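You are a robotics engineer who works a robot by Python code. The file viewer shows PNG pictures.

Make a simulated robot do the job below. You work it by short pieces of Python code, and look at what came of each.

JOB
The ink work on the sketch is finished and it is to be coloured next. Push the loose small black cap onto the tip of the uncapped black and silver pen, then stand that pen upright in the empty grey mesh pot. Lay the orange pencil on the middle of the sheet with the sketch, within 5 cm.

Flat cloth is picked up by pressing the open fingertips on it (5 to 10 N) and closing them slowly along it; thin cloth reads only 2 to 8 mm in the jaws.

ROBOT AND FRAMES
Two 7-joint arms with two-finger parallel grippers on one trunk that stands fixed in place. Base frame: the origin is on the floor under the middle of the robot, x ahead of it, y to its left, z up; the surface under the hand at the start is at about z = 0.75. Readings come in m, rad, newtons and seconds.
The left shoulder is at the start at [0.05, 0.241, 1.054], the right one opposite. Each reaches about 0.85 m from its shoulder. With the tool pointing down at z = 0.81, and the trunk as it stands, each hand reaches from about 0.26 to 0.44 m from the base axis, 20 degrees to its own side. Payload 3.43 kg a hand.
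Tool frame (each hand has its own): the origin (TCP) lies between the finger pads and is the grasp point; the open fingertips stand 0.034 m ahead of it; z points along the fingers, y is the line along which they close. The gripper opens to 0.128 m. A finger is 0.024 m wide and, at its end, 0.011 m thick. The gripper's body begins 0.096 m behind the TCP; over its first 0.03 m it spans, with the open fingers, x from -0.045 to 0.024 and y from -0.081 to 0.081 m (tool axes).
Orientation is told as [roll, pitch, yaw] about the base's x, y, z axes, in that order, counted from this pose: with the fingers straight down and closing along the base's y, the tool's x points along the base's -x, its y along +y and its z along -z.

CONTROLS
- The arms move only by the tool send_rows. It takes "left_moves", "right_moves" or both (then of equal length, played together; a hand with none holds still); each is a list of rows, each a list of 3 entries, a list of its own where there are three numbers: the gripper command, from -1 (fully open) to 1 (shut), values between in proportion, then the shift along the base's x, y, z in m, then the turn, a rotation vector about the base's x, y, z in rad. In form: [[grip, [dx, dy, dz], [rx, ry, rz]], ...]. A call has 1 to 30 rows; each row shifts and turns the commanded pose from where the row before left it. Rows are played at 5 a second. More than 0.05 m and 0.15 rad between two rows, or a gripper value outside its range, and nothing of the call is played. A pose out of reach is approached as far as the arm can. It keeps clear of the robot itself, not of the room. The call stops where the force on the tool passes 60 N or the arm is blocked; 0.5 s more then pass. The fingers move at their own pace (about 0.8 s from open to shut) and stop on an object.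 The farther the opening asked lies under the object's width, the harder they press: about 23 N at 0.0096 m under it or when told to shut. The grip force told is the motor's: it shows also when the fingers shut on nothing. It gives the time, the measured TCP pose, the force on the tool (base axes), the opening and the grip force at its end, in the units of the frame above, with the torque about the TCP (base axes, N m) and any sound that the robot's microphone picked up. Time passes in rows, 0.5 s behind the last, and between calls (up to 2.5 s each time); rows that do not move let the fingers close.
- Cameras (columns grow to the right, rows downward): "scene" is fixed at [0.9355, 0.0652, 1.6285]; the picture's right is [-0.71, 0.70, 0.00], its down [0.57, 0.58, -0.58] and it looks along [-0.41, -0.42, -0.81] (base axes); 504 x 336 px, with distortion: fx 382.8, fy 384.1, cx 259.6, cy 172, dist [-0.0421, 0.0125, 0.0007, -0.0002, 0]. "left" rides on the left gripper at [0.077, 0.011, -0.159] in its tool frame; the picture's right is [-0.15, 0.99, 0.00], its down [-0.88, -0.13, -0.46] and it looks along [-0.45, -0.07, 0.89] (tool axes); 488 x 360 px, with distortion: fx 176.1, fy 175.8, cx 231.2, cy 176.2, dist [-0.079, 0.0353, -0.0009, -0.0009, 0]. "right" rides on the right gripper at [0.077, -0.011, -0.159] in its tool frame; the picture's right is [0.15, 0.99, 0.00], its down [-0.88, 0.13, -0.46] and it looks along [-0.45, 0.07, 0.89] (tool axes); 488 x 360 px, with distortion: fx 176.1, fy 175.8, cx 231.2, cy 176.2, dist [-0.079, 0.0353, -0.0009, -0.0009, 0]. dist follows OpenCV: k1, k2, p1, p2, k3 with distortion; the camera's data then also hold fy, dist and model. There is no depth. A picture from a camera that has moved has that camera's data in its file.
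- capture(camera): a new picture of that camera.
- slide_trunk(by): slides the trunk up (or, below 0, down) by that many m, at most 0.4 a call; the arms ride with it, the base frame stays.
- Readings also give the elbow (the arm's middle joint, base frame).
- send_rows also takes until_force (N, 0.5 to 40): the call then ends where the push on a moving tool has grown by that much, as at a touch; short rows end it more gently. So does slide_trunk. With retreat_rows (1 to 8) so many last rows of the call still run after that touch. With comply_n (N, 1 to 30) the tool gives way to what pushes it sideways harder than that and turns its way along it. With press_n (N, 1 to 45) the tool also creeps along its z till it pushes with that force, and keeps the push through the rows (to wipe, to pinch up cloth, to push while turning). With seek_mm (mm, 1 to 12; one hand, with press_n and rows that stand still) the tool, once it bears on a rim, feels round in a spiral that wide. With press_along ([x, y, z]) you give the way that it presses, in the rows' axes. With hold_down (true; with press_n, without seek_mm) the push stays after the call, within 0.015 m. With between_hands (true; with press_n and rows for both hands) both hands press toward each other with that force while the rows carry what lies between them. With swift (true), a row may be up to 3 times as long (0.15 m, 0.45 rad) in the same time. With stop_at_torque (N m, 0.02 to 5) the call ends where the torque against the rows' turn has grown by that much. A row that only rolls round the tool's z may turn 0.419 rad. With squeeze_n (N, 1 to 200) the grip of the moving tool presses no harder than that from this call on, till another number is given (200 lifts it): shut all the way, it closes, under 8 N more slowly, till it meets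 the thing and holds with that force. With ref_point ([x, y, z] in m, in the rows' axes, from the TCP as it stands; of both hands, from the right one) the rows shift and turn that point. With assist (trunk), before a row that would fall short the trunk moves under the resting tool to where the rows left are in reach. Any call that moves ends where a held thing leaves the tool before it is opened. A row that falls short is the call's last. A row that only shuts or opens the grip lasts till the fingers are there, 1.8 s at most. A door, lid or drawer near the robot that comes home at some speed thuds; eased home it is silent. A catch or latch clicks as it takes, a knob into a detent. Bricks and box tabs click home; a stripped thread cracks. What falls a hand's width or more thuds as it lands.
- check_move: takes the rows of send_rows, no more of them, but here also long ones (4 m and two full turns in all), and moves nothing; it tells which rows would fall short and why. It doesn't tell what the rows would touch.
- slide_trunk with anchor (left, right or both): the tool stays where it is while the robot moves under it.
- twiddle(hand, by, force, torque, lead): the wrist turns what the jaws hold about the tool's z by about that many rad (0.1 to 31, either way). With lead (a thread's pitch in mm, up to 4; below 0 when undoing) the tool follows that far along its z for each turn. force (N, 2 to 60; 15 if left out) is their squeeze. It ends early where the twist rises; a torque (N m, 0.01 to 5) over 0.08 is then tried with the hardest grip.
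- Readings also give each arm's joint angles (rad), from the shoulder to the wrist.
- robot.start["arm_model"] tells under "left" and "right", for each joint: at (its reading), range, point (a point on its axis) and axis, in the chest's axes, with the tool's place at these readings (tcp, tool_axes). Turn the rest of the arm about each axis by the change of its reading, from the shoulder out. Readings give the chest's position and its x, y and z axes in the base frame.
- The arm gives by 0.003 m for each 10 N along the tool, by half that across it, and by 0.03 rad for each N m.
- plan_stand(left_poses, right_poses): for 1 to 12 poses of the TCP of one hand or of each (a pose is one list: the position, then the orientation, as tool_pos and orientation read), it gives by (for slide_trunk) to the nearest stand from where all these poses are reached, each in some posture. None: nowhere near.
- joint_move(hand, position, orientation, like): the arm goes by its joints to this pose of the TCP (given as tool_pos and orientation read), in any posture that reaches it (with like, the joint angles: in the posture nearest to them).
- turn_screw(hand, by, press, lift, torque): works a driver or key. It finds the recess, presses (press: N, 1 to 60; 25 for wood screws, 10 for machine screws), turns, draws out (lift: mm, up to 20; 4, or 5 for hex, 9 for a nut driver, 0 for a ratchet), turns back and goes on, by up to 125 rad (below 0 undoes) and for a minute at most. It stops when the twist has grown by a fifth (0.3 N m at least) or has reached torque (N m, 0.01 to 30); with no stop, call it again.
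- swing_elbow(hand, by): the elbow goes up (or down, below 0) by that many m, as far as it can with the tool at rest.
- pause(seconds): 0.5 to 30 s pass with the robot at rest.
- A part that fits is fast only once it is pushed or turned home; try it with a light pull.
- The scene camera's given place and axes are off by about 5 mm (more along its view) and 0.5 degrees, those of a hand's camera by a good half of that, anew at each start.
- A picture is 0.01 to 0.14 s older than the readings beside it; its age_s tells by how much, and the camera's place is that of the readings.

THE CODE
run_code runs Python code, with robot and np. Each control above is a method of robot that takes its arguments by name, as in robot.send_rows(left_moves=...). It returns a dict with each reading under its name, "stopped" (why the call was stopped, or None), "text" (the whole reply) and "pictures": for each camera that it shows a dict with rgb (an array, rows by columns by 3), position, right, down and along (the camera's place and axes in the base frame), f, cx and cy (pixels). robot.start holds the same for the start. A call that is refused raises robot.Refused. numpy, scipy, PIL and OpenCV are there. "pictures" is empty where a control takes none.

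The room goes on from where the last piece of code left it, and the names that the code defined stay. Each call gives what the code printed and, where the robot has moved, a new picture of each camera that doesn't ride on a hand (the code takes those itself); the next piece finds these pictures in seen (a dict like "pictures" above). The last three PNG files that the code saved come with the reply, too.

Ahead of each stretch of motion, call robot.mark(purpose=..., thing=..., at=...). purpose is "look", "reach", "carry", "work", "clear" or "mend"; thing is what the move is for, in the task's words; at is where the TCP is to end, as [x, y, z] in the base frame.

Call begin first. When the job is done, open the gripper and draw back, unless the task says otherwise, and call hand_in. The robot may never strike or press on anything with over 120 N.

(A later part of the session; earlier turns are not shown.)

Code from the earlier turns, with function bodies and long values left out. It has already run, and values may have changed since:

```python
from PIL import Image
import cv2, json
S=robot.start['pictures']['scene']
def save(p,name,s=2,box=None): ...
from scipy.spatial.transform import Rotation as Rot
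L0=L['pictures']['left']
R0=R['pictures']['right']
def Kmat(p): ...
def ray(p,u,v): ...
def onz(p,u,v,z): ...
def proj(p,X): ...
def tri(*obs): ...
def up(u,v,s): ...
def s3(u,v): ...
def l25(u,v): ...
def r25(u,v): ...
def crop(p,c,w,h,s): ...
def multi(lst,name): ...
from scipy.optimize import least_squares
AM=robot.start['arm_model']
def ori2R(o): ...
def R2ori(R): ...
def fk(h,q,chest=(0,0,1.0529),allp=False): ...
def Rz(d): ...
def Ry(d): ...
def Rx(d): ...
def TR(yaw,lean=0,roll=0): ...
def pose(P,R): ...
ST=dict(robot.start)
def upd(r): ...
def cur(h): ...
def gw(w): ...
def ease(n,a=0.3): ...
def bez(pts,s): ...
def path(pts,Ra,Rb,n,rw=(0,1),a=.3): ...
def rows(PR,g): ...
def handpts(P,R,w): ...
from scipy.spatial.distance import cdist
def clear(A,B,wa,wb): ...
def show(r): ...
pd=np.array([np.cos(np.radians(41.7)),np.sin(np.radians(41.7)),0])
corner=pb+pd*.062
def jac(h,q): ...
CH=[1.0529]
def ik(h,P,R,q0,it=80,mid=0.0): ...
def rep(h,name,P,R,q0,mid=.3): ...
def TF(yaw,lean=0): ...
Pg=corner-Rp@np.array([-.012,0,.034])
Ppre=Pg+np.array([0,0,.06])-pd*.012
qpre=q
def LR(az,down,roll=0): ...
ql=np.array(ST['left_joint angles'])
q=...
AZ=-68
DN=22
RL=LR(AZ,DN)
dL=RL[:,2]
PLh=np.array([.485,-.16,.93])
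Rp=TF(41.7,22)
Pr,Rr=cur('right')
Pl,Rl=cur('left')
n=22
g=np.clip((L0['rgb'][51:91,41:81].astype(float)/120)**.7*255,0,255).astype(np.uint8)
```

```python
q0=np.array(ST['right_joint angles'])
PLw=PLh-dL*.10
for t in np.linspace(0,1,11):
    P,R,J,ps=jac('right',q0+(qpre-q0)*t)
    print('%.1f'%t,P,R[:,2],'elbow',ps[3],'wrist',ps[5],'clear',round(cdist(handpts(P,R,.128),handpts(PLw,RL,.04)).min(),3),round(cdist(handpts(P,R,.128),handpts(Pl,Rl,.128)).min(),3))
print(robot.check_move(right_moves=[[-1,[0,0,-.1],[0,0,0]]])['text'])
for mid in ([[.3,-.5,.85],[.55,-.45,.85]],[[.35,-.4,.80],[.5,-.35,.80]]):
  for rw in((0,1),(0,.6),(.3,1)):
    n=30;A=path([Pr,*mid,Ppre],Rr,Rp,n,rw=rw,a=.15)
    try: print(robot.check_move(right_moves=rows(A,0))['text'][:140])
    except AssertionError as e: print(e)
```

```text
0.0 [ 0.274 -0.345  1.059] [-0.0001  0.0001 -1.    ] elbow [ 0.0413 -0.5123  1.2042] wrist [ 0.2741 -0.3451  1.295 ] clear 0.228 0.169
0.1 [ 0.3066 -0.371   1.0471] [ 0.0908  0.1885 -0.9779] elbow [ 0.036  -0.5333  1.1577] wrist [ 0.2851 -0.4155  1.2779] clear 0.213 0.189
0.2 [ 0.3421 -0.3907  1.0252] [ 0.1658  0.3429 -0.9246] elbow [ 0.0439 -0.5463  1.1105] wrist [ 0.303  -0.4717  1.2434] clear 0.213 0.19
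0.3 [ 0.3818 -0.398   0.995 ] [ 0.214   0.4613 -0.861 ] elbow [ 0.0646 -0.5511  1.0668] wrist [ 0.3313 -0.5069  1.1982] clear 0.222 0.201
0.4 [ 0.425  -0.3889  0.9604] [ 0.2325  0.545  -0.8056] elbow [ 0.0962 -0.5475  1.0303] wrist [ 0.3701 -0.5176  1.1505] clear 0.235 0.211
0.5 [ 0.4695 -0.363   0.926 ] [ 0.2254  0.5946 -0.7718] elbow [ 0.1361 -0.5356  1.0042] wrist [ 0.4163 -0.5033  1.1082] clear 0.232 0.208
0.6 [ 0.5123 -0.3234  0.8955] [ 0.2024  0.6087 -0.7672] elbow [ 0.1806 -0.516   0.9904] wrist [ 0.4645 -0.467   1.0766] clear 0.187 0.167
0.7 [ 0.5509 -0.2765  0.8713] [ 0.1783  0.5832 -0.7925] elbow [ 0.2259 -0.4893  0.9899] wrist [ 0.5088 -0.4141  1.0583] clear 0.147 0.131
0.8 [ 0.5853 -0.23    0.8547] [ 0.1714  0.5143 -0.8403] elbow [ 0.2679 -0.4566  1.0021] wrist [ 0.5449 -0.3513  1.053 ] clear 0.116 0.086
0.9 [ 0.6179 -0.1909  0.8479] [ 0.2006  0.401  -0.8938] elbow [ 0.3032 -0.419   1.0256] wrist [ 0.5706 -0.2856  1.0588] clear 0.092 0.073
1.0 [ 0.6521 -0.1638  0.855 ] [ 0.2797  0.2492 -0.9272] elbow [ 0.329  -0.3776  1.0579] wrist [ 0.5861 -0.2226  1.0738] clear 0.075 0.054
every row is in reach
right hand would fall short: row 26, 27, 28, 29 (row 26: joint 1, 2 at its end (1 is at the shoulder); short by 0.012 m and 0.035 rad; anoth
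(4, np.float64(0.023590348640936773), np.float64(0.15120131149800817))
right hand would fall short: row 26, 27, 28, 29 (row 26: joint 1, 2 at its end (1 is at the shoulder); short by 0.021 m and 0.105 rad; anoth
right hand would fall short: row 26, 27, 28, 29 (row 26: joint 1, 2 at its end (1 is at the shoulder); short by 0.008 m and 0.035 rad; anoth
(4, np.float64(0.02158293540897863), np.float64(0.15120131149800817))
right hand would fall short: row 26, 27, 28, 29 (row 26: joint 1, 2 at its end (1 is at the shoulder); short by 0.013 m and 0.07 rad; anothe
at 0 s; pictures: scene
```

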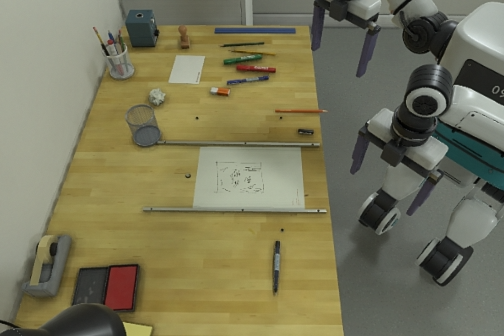

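```python
Pl,Rl=cur('left')
n=12;B=path([Pl,PLw],Rl,RL,n,a=.25)
robot.mark(purpose='reach',thing='black and silver pen (left hand makes ready to take it over)',at=PLw.tolist())
r=robot.send_rows(left_moves=rows(B,np.linspace(-.9,gw(.036),n)));show(r)
Ppre=Pg+np.array([0,0,.072])-pd*.012
qpre,e=ik('right',Ppre,Rp,qpre,mid=.3)
if r['stopped'] is None:
    robot.mark(purpose='reach',thing='black and silver pen',at=Ppre.tolist())
    r=robot.joint_move(hand='right',position=Ppre.tolist(),orientation=R2ori(Rp).tolist(),like=qpre.tolist());show(r)
def cam(c): return robot.capture(camera=c)['pictures'][c]
R1=cam('right');L1=cam('left');save(R1,'r.png',2.5);save(L1,'l.png',2.5);ST1=dict(ST)
```

```text
t: 2.9
left_tool_pos: [0.449, -0.0749, 0.9686]
left_orientation: [-1.189, -0.002, 0.387]
left_force: [-0.4, -0.2, 0.8]
left_ft_torque: [-0.03, 0.01, 0.01]
left_gripper_width: 0.0366
left_grasp_force: 0.1
left_joint angles: [1.335, 0.661, -1.3, 2.108, -2.037, 0.623, -1.183]
left_elbow: [0.2989, 0.4148, 0.9981]
right_tool_pos: [0.273, -0.3448, 1.0607]
right_orientation: [0.001, 0.0, 0.0]
right_force: [0.5, 0.8, -0.1]
right_ft_torque: [0.01, 0.02, 0.0]
right_gripper_width: 0.1278
right_grasp_force: 0.0
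right_joint angles: [0.176, 2.053, 0.457, 2.066, -0.819, 1.834, -2.47]
right_elbow: [0.0428, -0.5138, 1.2065]
left joints allow a turn about the tool's z of: [2.967, -4.887]
trunk travel left (down, up): [-0.225, 0.176]
chest position: [-0.0008, 0.0004, 1.052]
chest axes: [[1.0, 0.0, 0.0], [0.0, 1.0, -0.0001], [0.0, 0.0001, 1.0]]
t: 6.5
left_tool_pos: [0.4496, -0.0747, 0.9667]
left_orientation: [-1.187, -0.001, 0.385]
left_force: [-0.4, 0.0, -0.7]
left_ft_torque: [-0.05, 0.01, -0.04]
left_gripper_width: 0.0366
left_grasp_force: 0.1
left_joint angles: [1.321, 0.663, -1.309, 2.108, -2.053, 0.613, -1.185]
left_elbow: [0.2986, 0.4149, 1.0018]
right_tool_pos: [0.6529, -0.1644, 0.8666]
right_orientation: [-0.001, 0.379, -2.41]
right_force: [0.3, 0.4, -0.8]
right_ft_torque: [-0.03, 0.0, -0.01]
right_gripper_width: 0.1278
right_grasp_force: 0.0
right_joint angles: [1.58, 0.513, -1.492, 1.117, -1.548, 1.272, -0.134]
right_elbow: [0.327, -0.375, 1.0623]
trunk travel left (down, up): [-0.225, 0.176]
chest position: [-0.0006, -0.0003, 1.0589]
chest axes: [[1.0, 0.0, -0.0003], [0.0, 1.0, -0.0001], [0.0003, 0.0001, 1.0]]
at 7 s; pictures: scene, r.png, l.png
```

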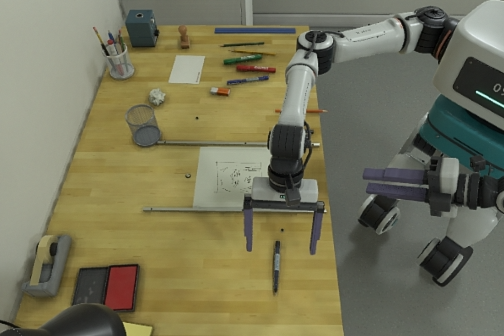

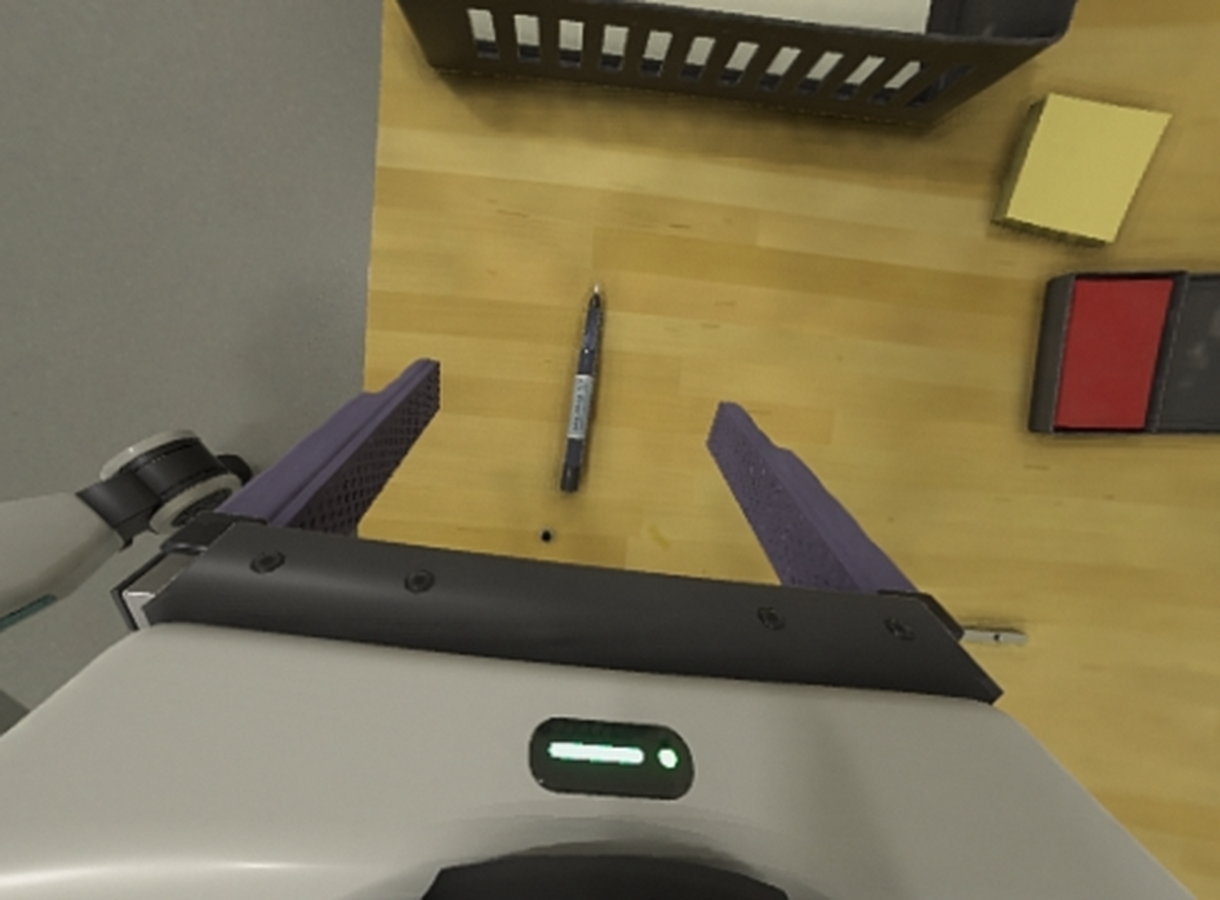

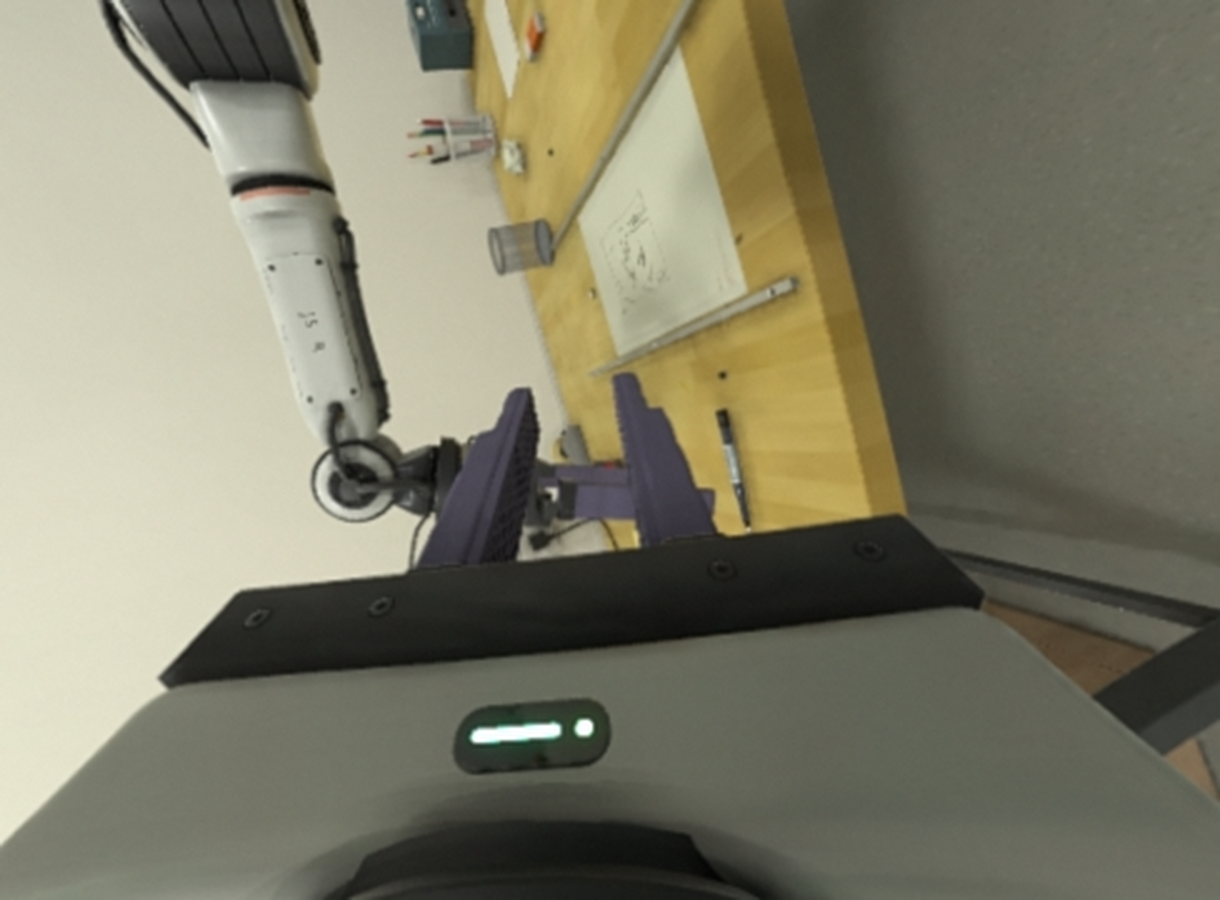

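```python
S1=seen['scene']
def dotc(p,u,v,r=4):
    g=p['rgb'].astype(float)[...,:2].mean(2);u0,v0=int(round(u)),int(round(v))
    w=g[v0-r:v0+r+1,u0-r:u0+r+1];bg=np.median(w);d=np.clip(bg-w-.25*(bg-w.min()),0,None)
    yy,xx=np.mgrid[-r:r+1,-r:r+1];return (p,u0+(d*xx).sum()/d.sum(),v0+(d*yy).sum()/d.sum())
def r1(u,v): return (R1,*up(u,v,2.5))
def l1(u,v): return (L1,*up(u,v,2.5))
d2=[dotc(*s3(846,690)),dotc(*l25(455,453),3),dotc(*r25(640,552)),dotc(*r1(546,536)),dotc(*l1(722,375))]
print([(round(o[1],2),round(o[2],2)) for o in d2]);print(tri(*d2),tri(*d2[1:]),tri(d2[2],d2[3]),tri(d2[1],d2[4]))
def marked(p,c,w,h,s,pts=(),gam=1):
    im,box=crop(p,c,w,h,s);a=np.array(im)
    if gam!=1:a=(255*(a/255.)**gam).astype(np.uint8)
    for X in pts:
        u,v=proj(p,X)[0];cv2.circle(a,(int((u-box[0]+.5)*s),int((v-box[1]+.5)*s)),3,(255,0,0),-1)
    return Image.fromarray(a),box
def tips(h,st=None):
    st=st or ST;P=np.array(st[h+'_tool_pos']);R=ori2R(st[h+'_orientation']);w=st[h+'_gripper_width']
    return [P+R@np.array([x,y*(w/2+t),.034]) for x in(-.012,.012) for y in(-1,1) for t in(0,.011)]
multi([marked(R1,(233,155),50,100,10),marked(L1,(293,188),40,70,12)],'pen.png')
multi([marked(R1,(168,156),40,40,12,tips('right')),marked(R1,(291,170),40,40,12,tips('right')),marked(L1,(230,165),70,40,10,tips('left'))],'tips.png')
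multi([marked(S1,(282,235),100,60,8,tips('right')),marked(S1,(380,182),50,50,10,tips('left'))],'tips2.png')
```

```text
[(np.float64(281.81), np.float64(229.6)), (np.float64(181.57), np.float64(181.05)), (np.float64(255.47), np.float64(220.55)), (np.float64(218.13), np.float64(214.16)), (np.float64(288.57), np.float64(149.68))]
(array([ 0.5871, -0.213 ,  0.757 ]), [0.0063, 0.002, 0.0035, 0.0035, 0.0027]) (array([ 0.5905, -0.2139,  0.7527]), [0.0007, 0.0017, 0.0007, 0.0017]) (array([ 0.5897, -0.2145,  0.7514]), [0.0004, 0.0004]) (array([ 0.5893, -0.2118,  0.7559]), [0.0003, 0.0003])
pen.png [(208, 105, 258, 205), (273, 153, 313, 223)]
tips.png [(148, 136, 188, 176), (271, 150, 311, 190), (195, 145, 265, 185)]
tips2.png [(232, 205, 332, 265), (355, 157, 405, 207)]
at 7 s; pictures: pen.png, tips.png, tips2.png
```

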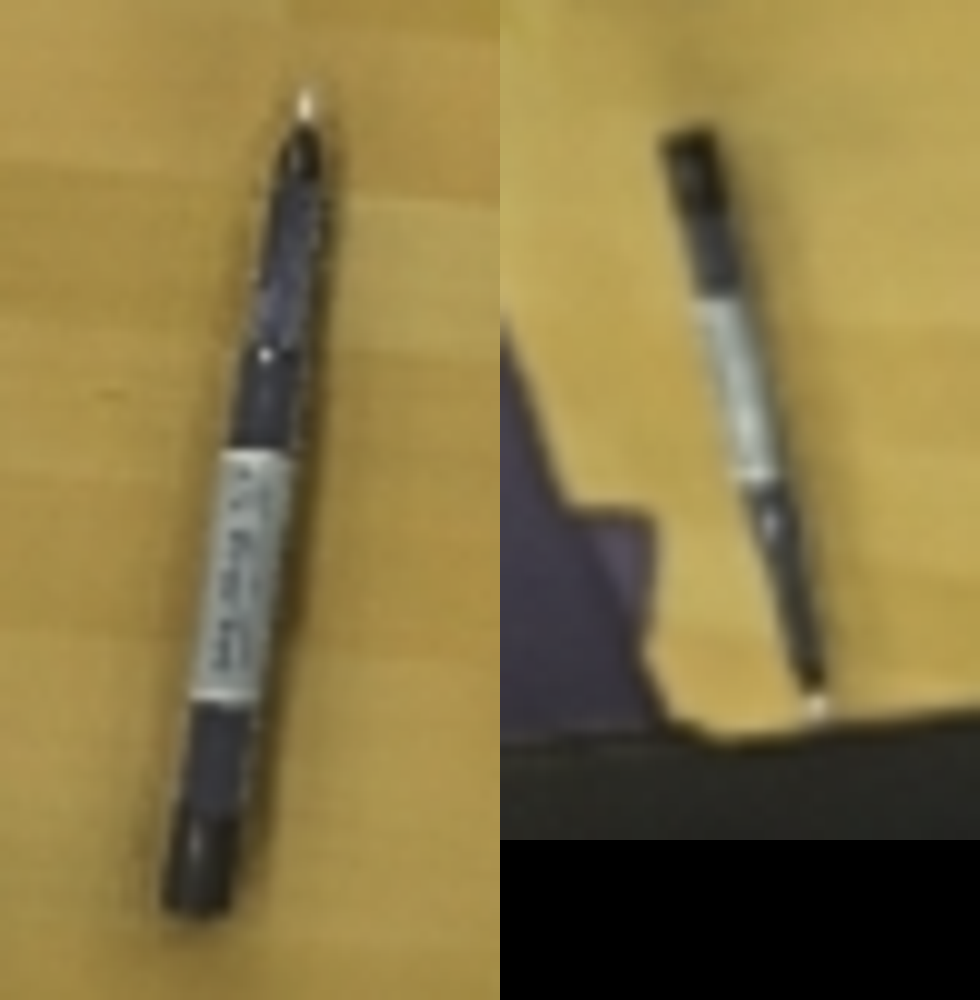

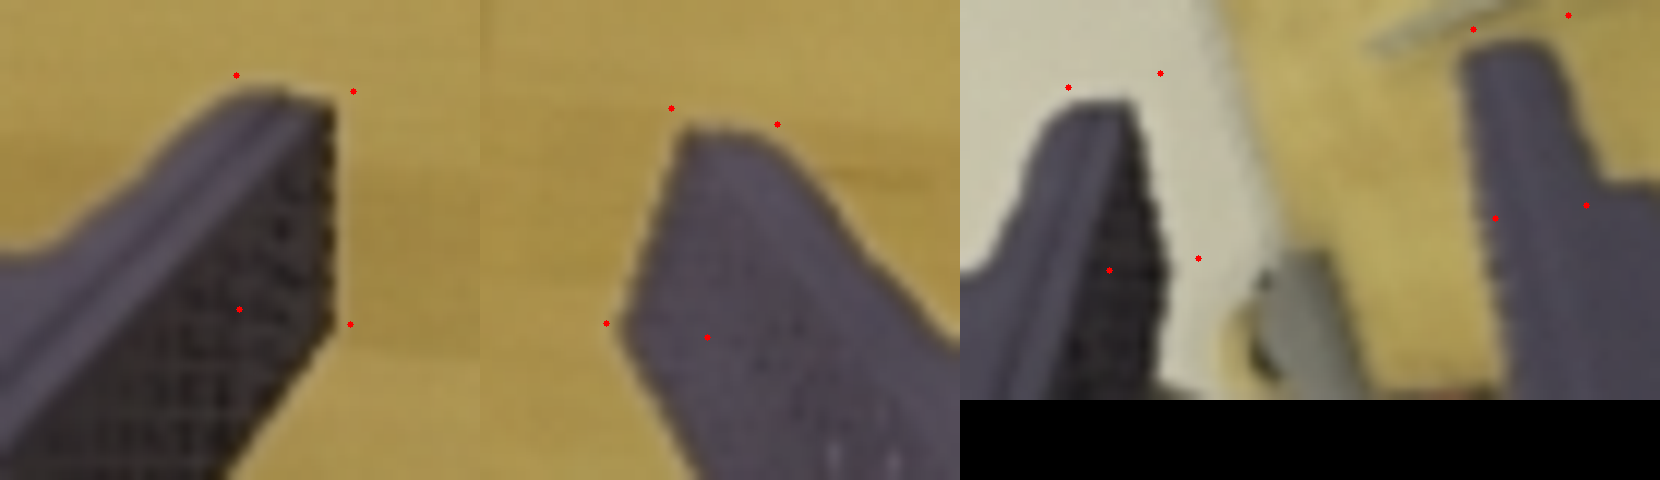

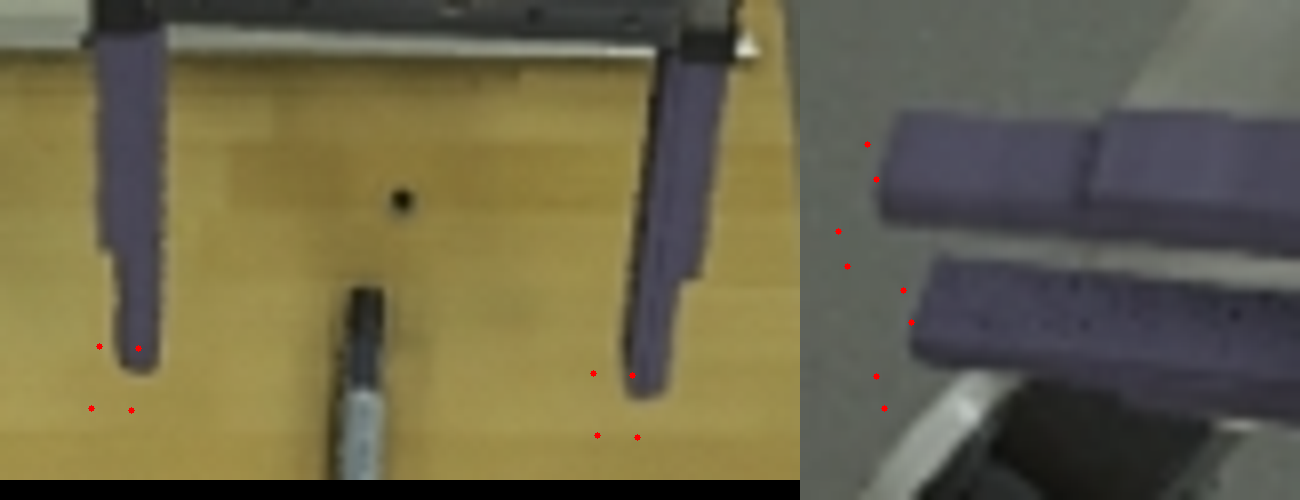

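```python
for p,c in((S,'scene'),(S1,'scene'),(L0,'left'),(L1,'left'),(R0,'right'),(R1,'right')):p['cam']=c
def cr(p,box,s,x,y,xoff=0): return (p,box[0]+(x-xoff+.5)/s-.5,box[1]+(y+.5)/s-.5)
F={}
F['d2']=d2
F['d1']=[dotc(*s3(842,353)),dotc(*l25(56,209),5),dotc(*r25(443,320))]
F['d3']=[dotc(*s3(591,354)),dotc(*l25(25,435),5),dotc(*l1(551,152),3)]
F['pin']=[s3(563,527),l25(236,532),l1(591,293)]
F['s1']=[s3(938,433),l25(222,202),r25(576,352)]
F['s2']=[s3(955,632),l25(456,354),l1(772,291)]
F['s3']=[s3(454,627),r1(997,636)]
F['s4']=[s3(736,429),l25(165,381),r25(441,449)]
F['A']=[s3(902,442),l25(224,244),r25(555,377)]
bR=(208,105);bL=(273,153)
F['lab0']=[cr(R1,bR,10,224,701),cr(L1,bL,12,718,298,500),cr(S,(244,236),11,368,194),cr(L0,(177,171),11,974,305,704)]
F['lab1']=[cr(R1,bR,10,260,451),cr(L1,bL,12,757,481,500),cr(S,(244,236),11,361,376),cr(L0,(177,171),11,1108,391,704)]
F['cone']=[cr(R1,bR,10,303,124),cr(L1,bL,12,815,692,500),cr(S,(244,236),11,347,622),cr(L0,(177,171),11,1257,487,704)]
# fingertip inner corners: (obs, state, hand, x, ysign)
T=[(cr(R1,(148,136),12,335,102),ST1,'right',.012,-1),(cr(R1,(148,136),12,336,330),ST1,'right',-.012,-1),
   (cr(R1,(271,150),12,684,126,480),ST1,'right',.012,1),(cr(R1,(271,150),12,615,326,480),ST1,'right',-.012,1),
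   (cr(L1,(195,145),10,1133,98,960),ST1,'left',.012,-1),(cr(L1,(195,145),10,1170,272,960),ST1,'left',-.012,-1),(cr(L1,(195,145),10,1458,52,960),ST1,'left',.012,1),
   (l25(436,400),robot.start,'left',.012,-1),(l25(449,448),robot.start,'left',-.012,-1),(l25(712,361),robot.start,'left',.012,1),(l25(713,406),robot.start,'left',-.012,1),
   (cr(S1,(355,157),10,935,255,800),ST1,'left',-.012,1),(cr(S1,(355,157),10,909,345,800),ST1,'left',.012,1),(cr(S1,(355,157),10,880,217,800),ST1,'left',.012,-1),
   (cr(S1,(232,205),8,155,374),ST1,'right',.012,1),(cr(S1,(232,205),8,626,397),ST1,'right',.012,-1)]
CI={'scene':0,'left':1,'right':2}
def corr(p,x):
    e=x[6*CI[p['cam']]:6*CI[p['cam']]+6];M=np.stack([p['right'],p['down'],p['along']],1)
    M2=M@cv2.Rodrigues(e[3:].copy())[0];q=dict(p);q['position']=p['position']+M@e[:3];q['right'],q['down'],q['along']=M2.T;return q
def BA():
    keys=list(F)
    def res(x):
        o=[]
        for i,k in enumerate(keys):
            for p,u,v in F[k]:o+=list((proj(corr(p,x),x[20+3*i:23+3*i])[0]-[u,v])/.5)
        for (p,u,v),st,h,xs,ys in T:
            X=np.array(st[h+'_tool_pos'])+ori2R(st[h+'_orientation'])@np.array([xs+np.sign(xs)*x[19],ys*st[h+'_gripper_width']/2,.034+x[18]])
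            o+=list((proj(corr(p,x),X)[0]-[u,v])/.5)
        o+=list(x[:18]/np.r_[[.005,.005,.008],[.008]*3,[.003]*3,[.005]*3,[.003]*3,[.005]*3]);o+=[x[18]/.003,x[19]/.001]
        return np.array(o)
    x0=np.r_[np.zeros(20),np.concatenate([tri(*F[k])[0] for k in keys])]
    s=least_squares(res,x0,loss='soft_l1',x_scale=.003);x=s.x
    print('rms',np.sqrt((s.fun**2).mean()),'max',abs(s.fun).max());print(x[:18].reshape(3,6),x[18:20])
    return x[:20],{k:x[20+3*i:23+3*i] for i,k in enumerate(keys)}
XC,PT=BA()
for k in PT:print(k,PT[k])
def C(p): return corr(p,XC)
```

```text
rms 2.6047436877142855 max 19.38832433523072
[[-0.0023 -0.003  -0.012  -0.008  -0.0039  0.0031]
 [ 0.005  -0.0002 -0.0008 -0.0001 -0.0145 -0.0012]
 [ 0.     -0.0005  0.0003 -0.0047  0.0001 -0.0003]] [-0.004  -0.0007]
d2 [ 0.5898 -0.2141  0.7556]
d1 [ 0.3113 -0.4827  0.7582]
d3 [ 0.4988 -0.667   0.7608]
pin [ 0.6561 -0.5157  0.7579]
s1 [ 0.3248 -0.3409  0.7616]
s2 [ 0.4839 -0.1818  0.7619]
s3 [ 0.7928 -0.4988  0.7587]
s4 [ 0.4628 -0.4831  0.7621]
A [ 0.3555 -0.3594  0.7583]
lab0 [ 0.6477 -0.175   0.7615]
lab1 [ 0.6783 -0.148   0.7613]
cone [ 0.7173 -0.1137  0.7577]
at 7 s; pictures: none, as the robot has not moved
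```

```python
def resid():
    for k in F: print(k,[(p['cam'][0],*np.round(proj(C(p),PT[k])[0]-[u,v],1).tolist()) for p,u,v in F[k]])
    for (p,u,v),st,h,xs,ys in T:
        X=np.array(st[h+'_tool_pos'])+ori2R(st[h+'_orientation'])@np.array([xs+np.sign(xs)*XC[19],ys*st[h+'_gripper_width']/2,.034+XC[18]])
        print(p['cam'],h,xs,ys,np.round(proj(C(p),X)[0]-[u,v],1),np.round(proj(p,X)[0]-[u,v],1))
resid()
for p,st,h in((L0,robot.start,'left'),(L1,ST1,'left'),(R0,robot.start,'right'),(R1,ST1,'right')):
    R=ori2R(st[h+'_orientation']);print(R.T@(p['position']-st[h+'_tool_pos']),R.T@p['right'],R.T@p['along'])
```

```text
d2 [('s', -0.3, -0.1), ('l', 0.3, 0.2), ('r', 0.3, 0.1), ('r', -0.0, 0.0), ('l', 0.1, -0.5)]
d1 [('s', -0.1, 0.1), ('l', 0.0, -0.3), ('r', -0.1, 0.3)]
d3 [('s', 0.0, -0.2), ('l', 0.0, 0.1), ('l', 0.1, -0.0)]
pin [('s', 0.1, -0.1), ('l', -0.2, 0.2), ('l', 0.7, 0.1)]
s1 [('s', -0.3, 0.0), ('l', 0.1, -0.4), ('r', 0.0, 0.3)]
s2 [('s', 0.3, 0.2), ('l', -0.2, 0.5), ('l', 0.0, -0.2)]
s3 [('s', 0.0, 0.1), ('r', -0.0, 0.1)]
s4 [('s', 0.2, 0.4), ('l', -0.1, 0.0), ('r', -0.2, 0.0)]
A [('s', 0.0, -0.0), ('l', -0.0, 0.2), ('r', 0.1, -0.2)]
lab0 [('r', -0.4, -0.1), ('l', -0.1, -0.5), ('s', -0.1, 0.5), ('l', -0.4, 0.4)]
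lab1 [('r', -0.3, -0.5), ('l', 0.1, -0.6), ('s', -0.1, 0.0), ('l', -0.8, 0.3)]
cone [('r', 0.1, -0.1), ('l', 0.3, -0.1), ('s', 0.0, -0.3), ('l', -0.0, 0.2)]
right right 0.012 -1 [0.3 0.2] [0.5 0.7]
right right -0.012 -1 [ 0.1 -0.2] [0.2 0.2]
right right 0.012 1 [-0.2 -0.1] [-0.3  0.3]
right right -0.012 1 [0.2 0.3] [0.2 0.7]
left left 0.012 -1 [ 0.9 -0.4] [ 2.6 -0.7]
left left -0.012 -1 [ 0.9 -0.4] [ 2.4 -0.6]
left left 0.012 1 [-0.  -0.4] [ 1.9 -0.6]
left left 0.012 -1 [-0.1  1.9] [1.1 1.7]
left left -0.012 -1 [ 0.1 -0.6] [ 1.2 -0.7]
left left 0.012 1 [-0.5  2. ] [1.4 1.8]
left left -0.012 1 [-0.5  2.2] [1.2 2. ]
scene left -0.012 1 [-2.8  9.7] [-4. 12.]
scene left 0.012 1 [ 2.3 -7.3] [ 1.1 -5.1]
scene left 0.012 -1 [ 2.5 -5.4] [ 1.3 -3.4]
scene right 0.012 1 [ 0.  -0.1] [-2.9  2.9]
scene right 0.012 -1 [-1.4  0.1] [-3.5  3.2]
[ 0.0785  0.0118 -0.1597] [-0.1465  0.9892 -0.0008] [-0.451  -0.0661  0.8902]
[ 0.0761  0.0111 -0.1609] [-0.148   0.9889  0.0012] [-0.4498 -0.0685  0.8905]
[ 0.0771 -0.0117 -0.1572] [0.1447 0.9895 0.0013] [-0.4505  0.0647  0.8904]
[ 0.0765 -0.0117 -0.1586] [ 0.1463  0.9892 -0.0011] [-0.4493  0.0674  0.8909]
at 7 s; pictures: none, as the robot has not moved
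```

```python
T[11]=(T[11][0],ST1,'left',.012,1);T[12]=(T[12][0],ST1,'left',-.012,1);T[13]=(T[13][0],ST1,'left',-.012,-1)
def nomcam(p,h):
    sg=1 if h=='left' else -1
    r_=np.array([-.1465*sg,.9892,0]);a=np.array([-.4505,-.0667*sg,.8903]);a/=np.linalg.norm(a);r_/=np.linalg.norm(r_)
    q=dict(p);q['position']=np.array([.077,.0112*sg,-.159]);q['right']=r_;q['along']=a;q['down']=np.cross(a,r_);q['cam']=h;return q
ID={h+k:v for h in('left','right') for k,v in(('_tool_pos',[0,0,0]),('_orientation',R2ori(np.eye(3)).tolist()))}
for i,((p,u,v),st,h,xs,ys) in enumerate(T):
    if p['cam']==h: T[i]=((nomcam(p,h),u,v),{**ID,h+'_gripper_width':st[h+'_gripper_width']},h,xs,ys)
XC,PT=BA();resid()
for k in PT:print(k,PT[k])
def Cz(o,z): return onz(C(o[0]),o[1],o[2],z)
za=.7605
for nm,o in(('back',cr(R1,bR,10,195,912)),('lab0',cr(R1,bR,10,224,701)),('lab1',cr(R1,bR,10,260,451)),('step',cr(R1,bR,10,273,352)),('cone',cr(R1,bR,10,303,124)),('tip',cr(R1,bR,10,307,85))):print(nm,Cz(o,za))
print('dia',np.linalg.norm(Cz(cr(R1,bR,10,226,452),za)-Cz(cr(R1,bR,10,296,458),za)),np.linalg.norm(Cz(cr(R1,bR,10,163,880),za)-Cz(cr(R1,bR,10,236,885),za)))
```

```text
rms 0.7096543918800666 max 3.9107491999664603
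[[-0.0021  0.0044 -0.0037 -0.0033 -0.004   0.0036]
 [ 0.0043  0.     -0.0004  0.     -0.0105  0.001 ]
 [-0.0006 -0.0013  0.002  -0.0046  0.0018 -0.0005]] [-0.0024 -0.0006]
d2 [('s', -0.1, -0.1), ('l', 0.2, 0.2), ('r', 0.3, 0.3), ('r', 0.1, 0.0), ('l', 0.2, -0.5)]
d1 [('s', -0.2, 0.0), ('l', 0.0, -0.3), ('r', -0.0, 0.2)]
d3 [('s', 0.0, -0.1), ('l', 0.0, 0.1), ('l', 0.1, -0.0)]
pin [('s', 0.1, -0.1), ('l', -0.2, 0.1), ('l', 0.6, 0.2)]
s1 [('s', -0.2, -0.1), ('l', 0.1, -0.3), ('r', -0.0, 0.3)]
s2 [('s', 0.4, 0.1), ('l', -0.4, 0.7), ('l', 0.2, -0.1)]
s3 [('s', -0.0, -0.0), ('r', 0.0, -0.0)]
s4 [('s', 0.1, 0.2), ('l', -0.1, -0.0), ('r', -0.1, 0.0)]
A [('s', 0.0, -0.1), ('l', 0.0, 0.2), ('r', 0.1, -0.2)]
lab0 [('r', -0.3, -0.1), ('l', -0.1, -0.6), ('s', 0.1, 0.6), ('l', -0.5, 0.4)]
lab1 [('r', -0.2, -0.4), ('l', -0.0, -0.8), ('s', 0.0, 0.1), ('l', -1.0, 0.3)]
cone [('r', 0.1, -0.2), ('l', 0.2, -0.2), ('s', 0.3, -0.1), ('l', -0.3, 0.1)]
right right 0.012 -1 [0.3 0.1] [0.7 0.2]
right right -0.012 -1 [ 0.  -0.1] [ 0.4 -0.2]
right right 0.012 1 [-0.3 -0.1] [-1.1 -0.3]
right right -0.012 1 [0.  0.5] [-0.6  0.2]
left left 0.012 -1 [ 0.3 -0.1] [ 2.2 -0.1]
left left -0.012 -1 [0.4 0.2] [2.1 0.2]
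left left 0.012 1 [-0.5 -0. ] [ 1.5 -0. ]
left left 0.012 -1 [0.  0.2] [1.6 0.1]
left left -0.012 -1 [ 0.2 -2. ] [ 1.7 -2. ]
left left 0.012 1 [-0.1 -0. ] [1.8 0.1]
left left -0.012 1 [-0.1  0.6] [1.6 0.7]
scene left 0.012 1 [0.  0.1] [-2.2  3.8]
scene left -0.012 1 [ 0.  -0.8] [-2.2  3. ]
scene left -0.012 -1 [0.1 1. ] [-2.1  4.7]
scene right 0.012 1 [-0.1 -0.1] [-3.   3.5]
scene right 0.012 -1 [-0.9 -0. ] [-3.5  3.8]
d2 [ 0.5904 -0.2135  0.7541]
d1 [ 0.3116 -0.4828  0.7548]
d3 [ 0.499  -0.6649  0.7586]
pin [ 0.6559 -0.5136  0.7564]
s1 [ 0.3252 -0.3409  0.7584]
s2 [ 0.485  -0.1818  0.76  ]
s3 [ 0.792  -0.4947  0.7601]
s4 [ 0.4632 -0.4826  0.7594]
A [ 0.3559 -0.3594  0.755 ]
lab0 [ 0.6483 -0.1745  0.7604]
lab1 [ 0.6786 -0.1476  0.7605]
cone [ 0.7175 -0.1133  0.7573]
back [ 0.6227 -0.198   0.7605]
lab0 [ 0.6485 -0.1749  0.7605]
lab1 [ 0.6784 -0.1483  0.7605]
step [ 0.69   -0.1378  0.7605]
cone [ 0.7164 -0.1138  0.7605]
tip [ 0.7208 -0.1096  0.7605]
dia 0.011112227829085494 0.011817508920259436
at 7 s; pictures: none, as the robot has not moved
```

```python
ZT=.754
pb=np.array([.6227,-.198,ZT+.0055]);pd=np.array([np.cos(np.radians(42)),np.sin(np.radians(42)),0])
Rp=TF(42,22)
corner=pb+pd*.062;corner[2]=ZT+.005
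Pg=corner-Rp@np.array([-.012,0,.034]);print(Pg)
Pr,Rr=cur('right')
n=8;A=path([Pr,Pg+[0,0,.03],Pg],Rr,Rp,n,a=.35)
robot.mark(purpose='reach',thing='black and silver pen',at=(Pg-[0,0,.004]).tolist())
G=gw(.034)
r=robot.send_rows(right_moves=rows(A,np.r_[-.4,0,.3,[G]*5]));upd(r);print(r['stopped'],r['right_tool_pos'],r['right_orientation'],r['right_force'])
if r['stopped'] is None:
    r=robot.send_rows(right_moves=[[G,[0,0,-.0012],[0,0,0]]]*10,until_force=2.5);show(r)
R2=cam('right');R2['cam']='right';ST2=dict(ST);save(R2,'r.png',2.5)
```

```text
[ 0.6676 -0.1576  0.795 ]
None [0.6659, -0.1564, 0.7945] [0.001, 0.386, -2.415] [0.2, -0.5, -0.8]
t: 11.2
left_tool_pos: [0.4495, -0.0742, 0.9676]
left_orientation: [-1.189, -0.001, 0.385]
left_force: [-1.3, 0.0, 0.1]
left_ft_torque: [-0.01, 0.03, -0.03]
left_gripper_width: 0.0366
left_grasp_force: 0.0
left_joint angles: [1.321, 0.663, -1.309, 2.108, -2.053, 0.613, -1.187]
left_elbow: [0.2986, 0.4149, 1.0018]
right_tool_pos: [0.6671, -0.1571, 0.7854]
right_orientation: [0.0, 0.386, -2.416]
right_force: [-0.4, -0.2, -0.3]
right_ft_torque: [0.0, 0.02, 0.01]
right_gripper_width: 0.0336
right_grasp_force: 0.1
right_joint angles: [1.447, 0.449, -1.518, 1.007, -1.595, 1.131, -0.185]
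right_elbow: [0.3346, -0.3541, 1.0235]
right joints allow a turn about the tool's z of: [3.142, -2.793]
trunk travel left (down, up): [-0.231, 0.171]
chest position: [-0.0009, -0.0004, 1.0589]
chest axes: [[1.0, 0.0, 0.0001], [0.0, 1.0, 0.0], [-0.0001, 0.0, 1.0]]
stopped in row 10 (right hand): the force on the tool changed by as much as was asked; the commanded pose now lies on the row's line, as far along as the tool got
at 11 s; pictures: scene, r.png
```

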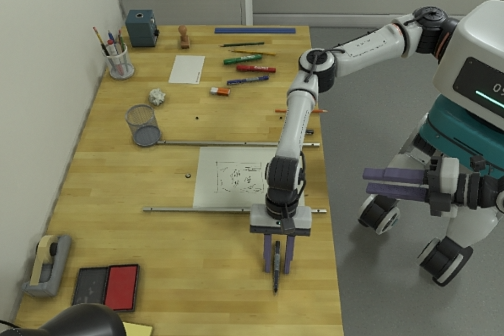

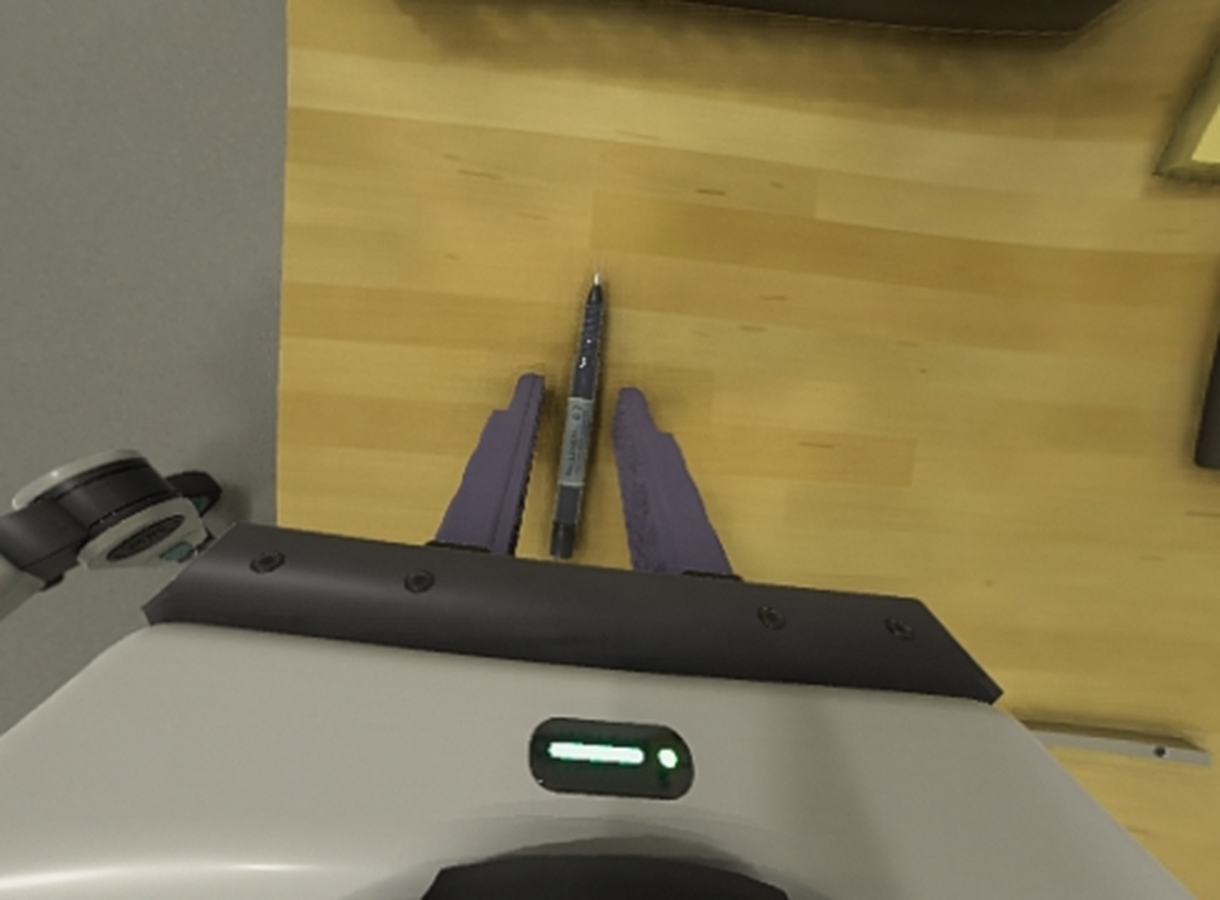

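```python
robot.mark(purpose='reach',thing='black and silver pen',at=list(ST['right_tool_pos']))
r=robot.send_rows(right_moves=[[gw(.02),[0,0,.0004],[0,0,0]],[1,[0,0,0],[0,0,0]],[1,[0,0,0],[0,0,0]]]);show(r)
R3=cam('right');R3['cam']='right';ST3=dict(ST)
multi([marked(R2,(232,166),70,130,7),marked(R3,(232,166),70,130,7)],'pen.png')
print(tri((C(R2),*up(1160,751,2.5)),(C(R1),*up(997,636,2.5)),(C(S),*up(454,627,3))))
```

```text
t: 12.5
left_tool_pos: [0.4496, -0.0742, 0.9676]
left_orientation: [-1.189, -0.001, 0.385]
left_force: [-0.4, -0.1, -0.4]
left_mean force: [-0.61, 0.39, -0.3]
left_ft_torque: [-0.01, -0.01, 0.04]
left_gripper_width: 0.0366
left_grasp_force: 0.1
left_joint angles: [1.321, 0.663, -1.309, 2.108, -2.053, 0.613, -1.187]
left_elbow: [0.2986, 0.4149, 1.0018]
right_tool_pos: [0.6671, -0.1571, 0.7854]
right_orientation: [0.0, 0.386, -2.416]
right_force: [-0.7, 0.2, -0.2]
right_mean force: [-0.52, 0.06, -0.12]
right_ft_torque: [0.0, 0.0, 0.0]
right_gripper_width: 0.0108
right_grasp_force: 23.1
right_joint angles: [1.447, 0.449, -1.518, 1.007, -1.597, 1.131, -0.185]
right_elbow: [0.3346, -0.3541, 1.0235]
right joints allow a turn about the tool's z of: [3.142, -2.793]
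trunk travel left (down, up): [-0.231, 0.171]
chest position: [-0.0008, -0.0004, 1.0589]
chest axes: [[1.0, 0.0, 0.0], [0.0, 1.0, 0.0], [0.0, 0.0, 1.0]]
pen.png [(197, 101, 267, 231), (197, 101, 267, 231)]
(array([ 0.7919, -0.4951,  0.7595]), [0.0003, 0.0003, 0.0001])
at 13 s; pictures: scene, pen.png
```

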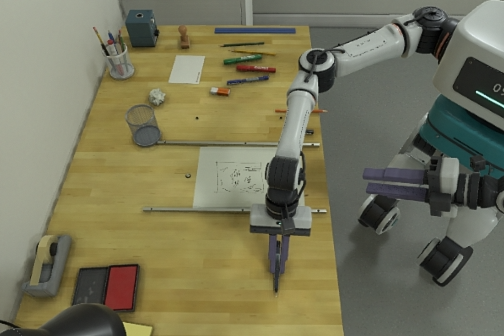

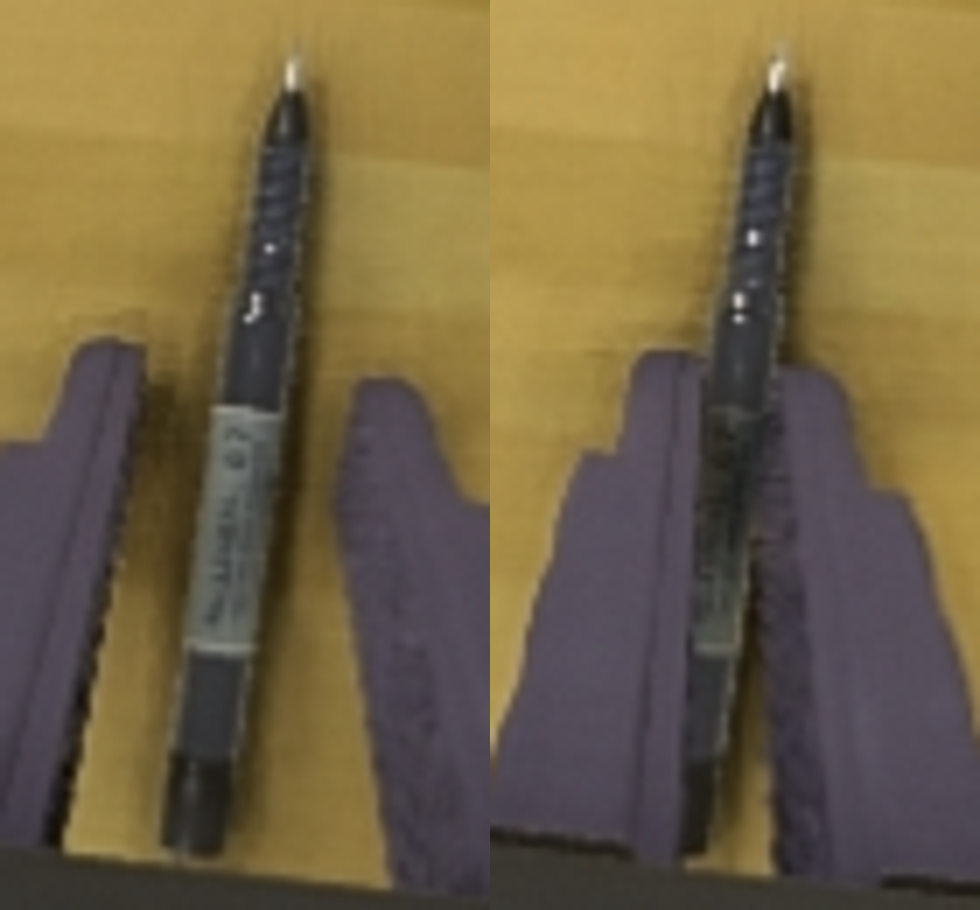

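```python
Pr,Rr=cur('right');Pl,Rl=cur('left')
za=.759
bk=onz(C(R2),*cr(R2,(197,101),7,192,848)[1:],za);cn=onz(C(R3),*cr(R3,(197,101),7,777,90,490)[1:],za);tp=onz(C(R3),*cr(R3,(197,101),7,781,48,490)[1:],za)
print(bk,cn,tp,np.linalg.norm(tp-bk))
bT=Rr.T@(bk-Pr);tT=Rr.T@(tp-Pr);print(bT,tT)
bT[1]=0;tT[1]=0;LEN=np.linalg.norm(tT-bT);uT=(tT-bT)/LEN
Rh=TF(AZ,22-DN);print(Rh@uT,dL,Rl[:,2])
back=Pl+dL*(.034+.018)
Ph=back-Rh@bT;print(Ph)
n=20
A=path([Pr,Pr+[0,0,.08],Ph+[.05,-.05,0],Ph],Rr,Rh,n,rw=(.04,.95),a=.22)
LP=handpts(Pl,Rl,.036)
print([round(cdist(np.r_[handpts(p,R,.011),[p+R@(bT+uT*s) for s in np.linspace(0,LEN,8)]],LP).min(),3) for p,R in zip(*A)])
print([round(min((p+R@bT)[2],(p+R@tT)[2]),3) for p,R in zip(*A)])
rr=rows(A,1);c=robot.check_move(right_moves=rr)['text'];print(c)
if c.startswith('every row'):
    robot.mark(purpose='carry',thing='black and silver pen (to the left hand)',at=Ph.tolist())
    r=robot.send_rows(right_moves=rr);show(r)
    def snap():
        a=cam('right');a['cam']='right';b=cam('left');b['cam']='left';s=cam('scene');s['cam']='scene';return a,b,s,dict(ST)
    R4,L4,S4,ST4=snap();save(R4,'r.png',2.5);save(L4,'l.png',2.5)
```

```text
[ 0.6225 -0.1983  0.759 ] [ 0.7157 -0.1136  0.759 ] [ 0.7205 -0.109   0.759 ] 0.13258346481649502
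[-0.0661  0.0013  0.0016] [ 0.0567 -0.0005  0.0515]
[ 0.347  -0.859  -0.3765] [ 0.3473 -0.8597 -0.3746] [ 0.3489 -0.8599 -0.3726]
[ 0.4924 -0.1802  0.9497]
[np.float64(0.1), np.float64(0.1), np.float64(0.096), np.float64(0.084), np.float64(0.073), np.float64(0.065), np.float64(0.063), np.float64(0.067), np.float64(0.073), np.float64(0.077), np.float64(0.078), np.float64(0.078), np.float64(0.075), np.float64(0.074), np.float64(0.071), np.float64(0.061), np.float64(0.051), np.float64(0.04), np.float64(0.032), np.float64(0.029), np.float64(0.028)]
[np.float64(0.759), np.float64(0.762), np.float64(0.77), np.float64(0.781), np.float64(0.793), np.float64(0.805), np.float64(0.816), np.float64(0.827), np.float64(0.836), np.float64(0.845), np.float64(0.854), np.float64(0.861), np.float64(0.869), np.float64(0.876), np.float64(0.882), np.float64(0.888), np.float64(0.892), np.float64(0.896), np.float64(0.898), np.float64(0.898), np.float64(0.898)]
every row is in reach
t: 16.8
left_tool_pos: [0.4495, -0.0742, 0.9677]
left_orientation: [-1.189, -0.001, 0.385]
left_force: [-1.1, -0.4, -0.3]
left_ft_torque: [0.03, 0.02, 0.02]
left_gripper_width: 0.0366
left_grasp_force: 0.0
left_joint angles: [1.325, 0.663, -1.307, 2.108, -2.049, 0.614, -1.187]
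left_elbow: [0.2986, 0.4149, 1.0018]
right_tool_pos: [0.4902, -0.1795, 0.9502]
right_orientation: [-0.001, 0.001, 1.956]
right_force: [0.3, 0.9, 0.2]
right_ft_torque: [0.02, 0.02, 0.04]
right_gripper_width: 0.0108
right_grasp_force: 22.7
right_joint angles: [1.813, 0.63, -1.511, 1.553, -1.375, 1.773, 2.135]
right_elbow: [0.3032, -0.4067, 1.121]
right joints allow a turn about the tool's z of: [0.873, -5.061]
trunk travel left (down, up): [-0.231, 0.171]
chest position: [-0.0003, -0.0004, 1.0578]
chest axes: [[1.0, 0.0, 0.0], [0.0, 1.0, 0.0], [0.0, 0.0, 1.0]]
at 17 s; pictures: scene, r.png, l.png
```

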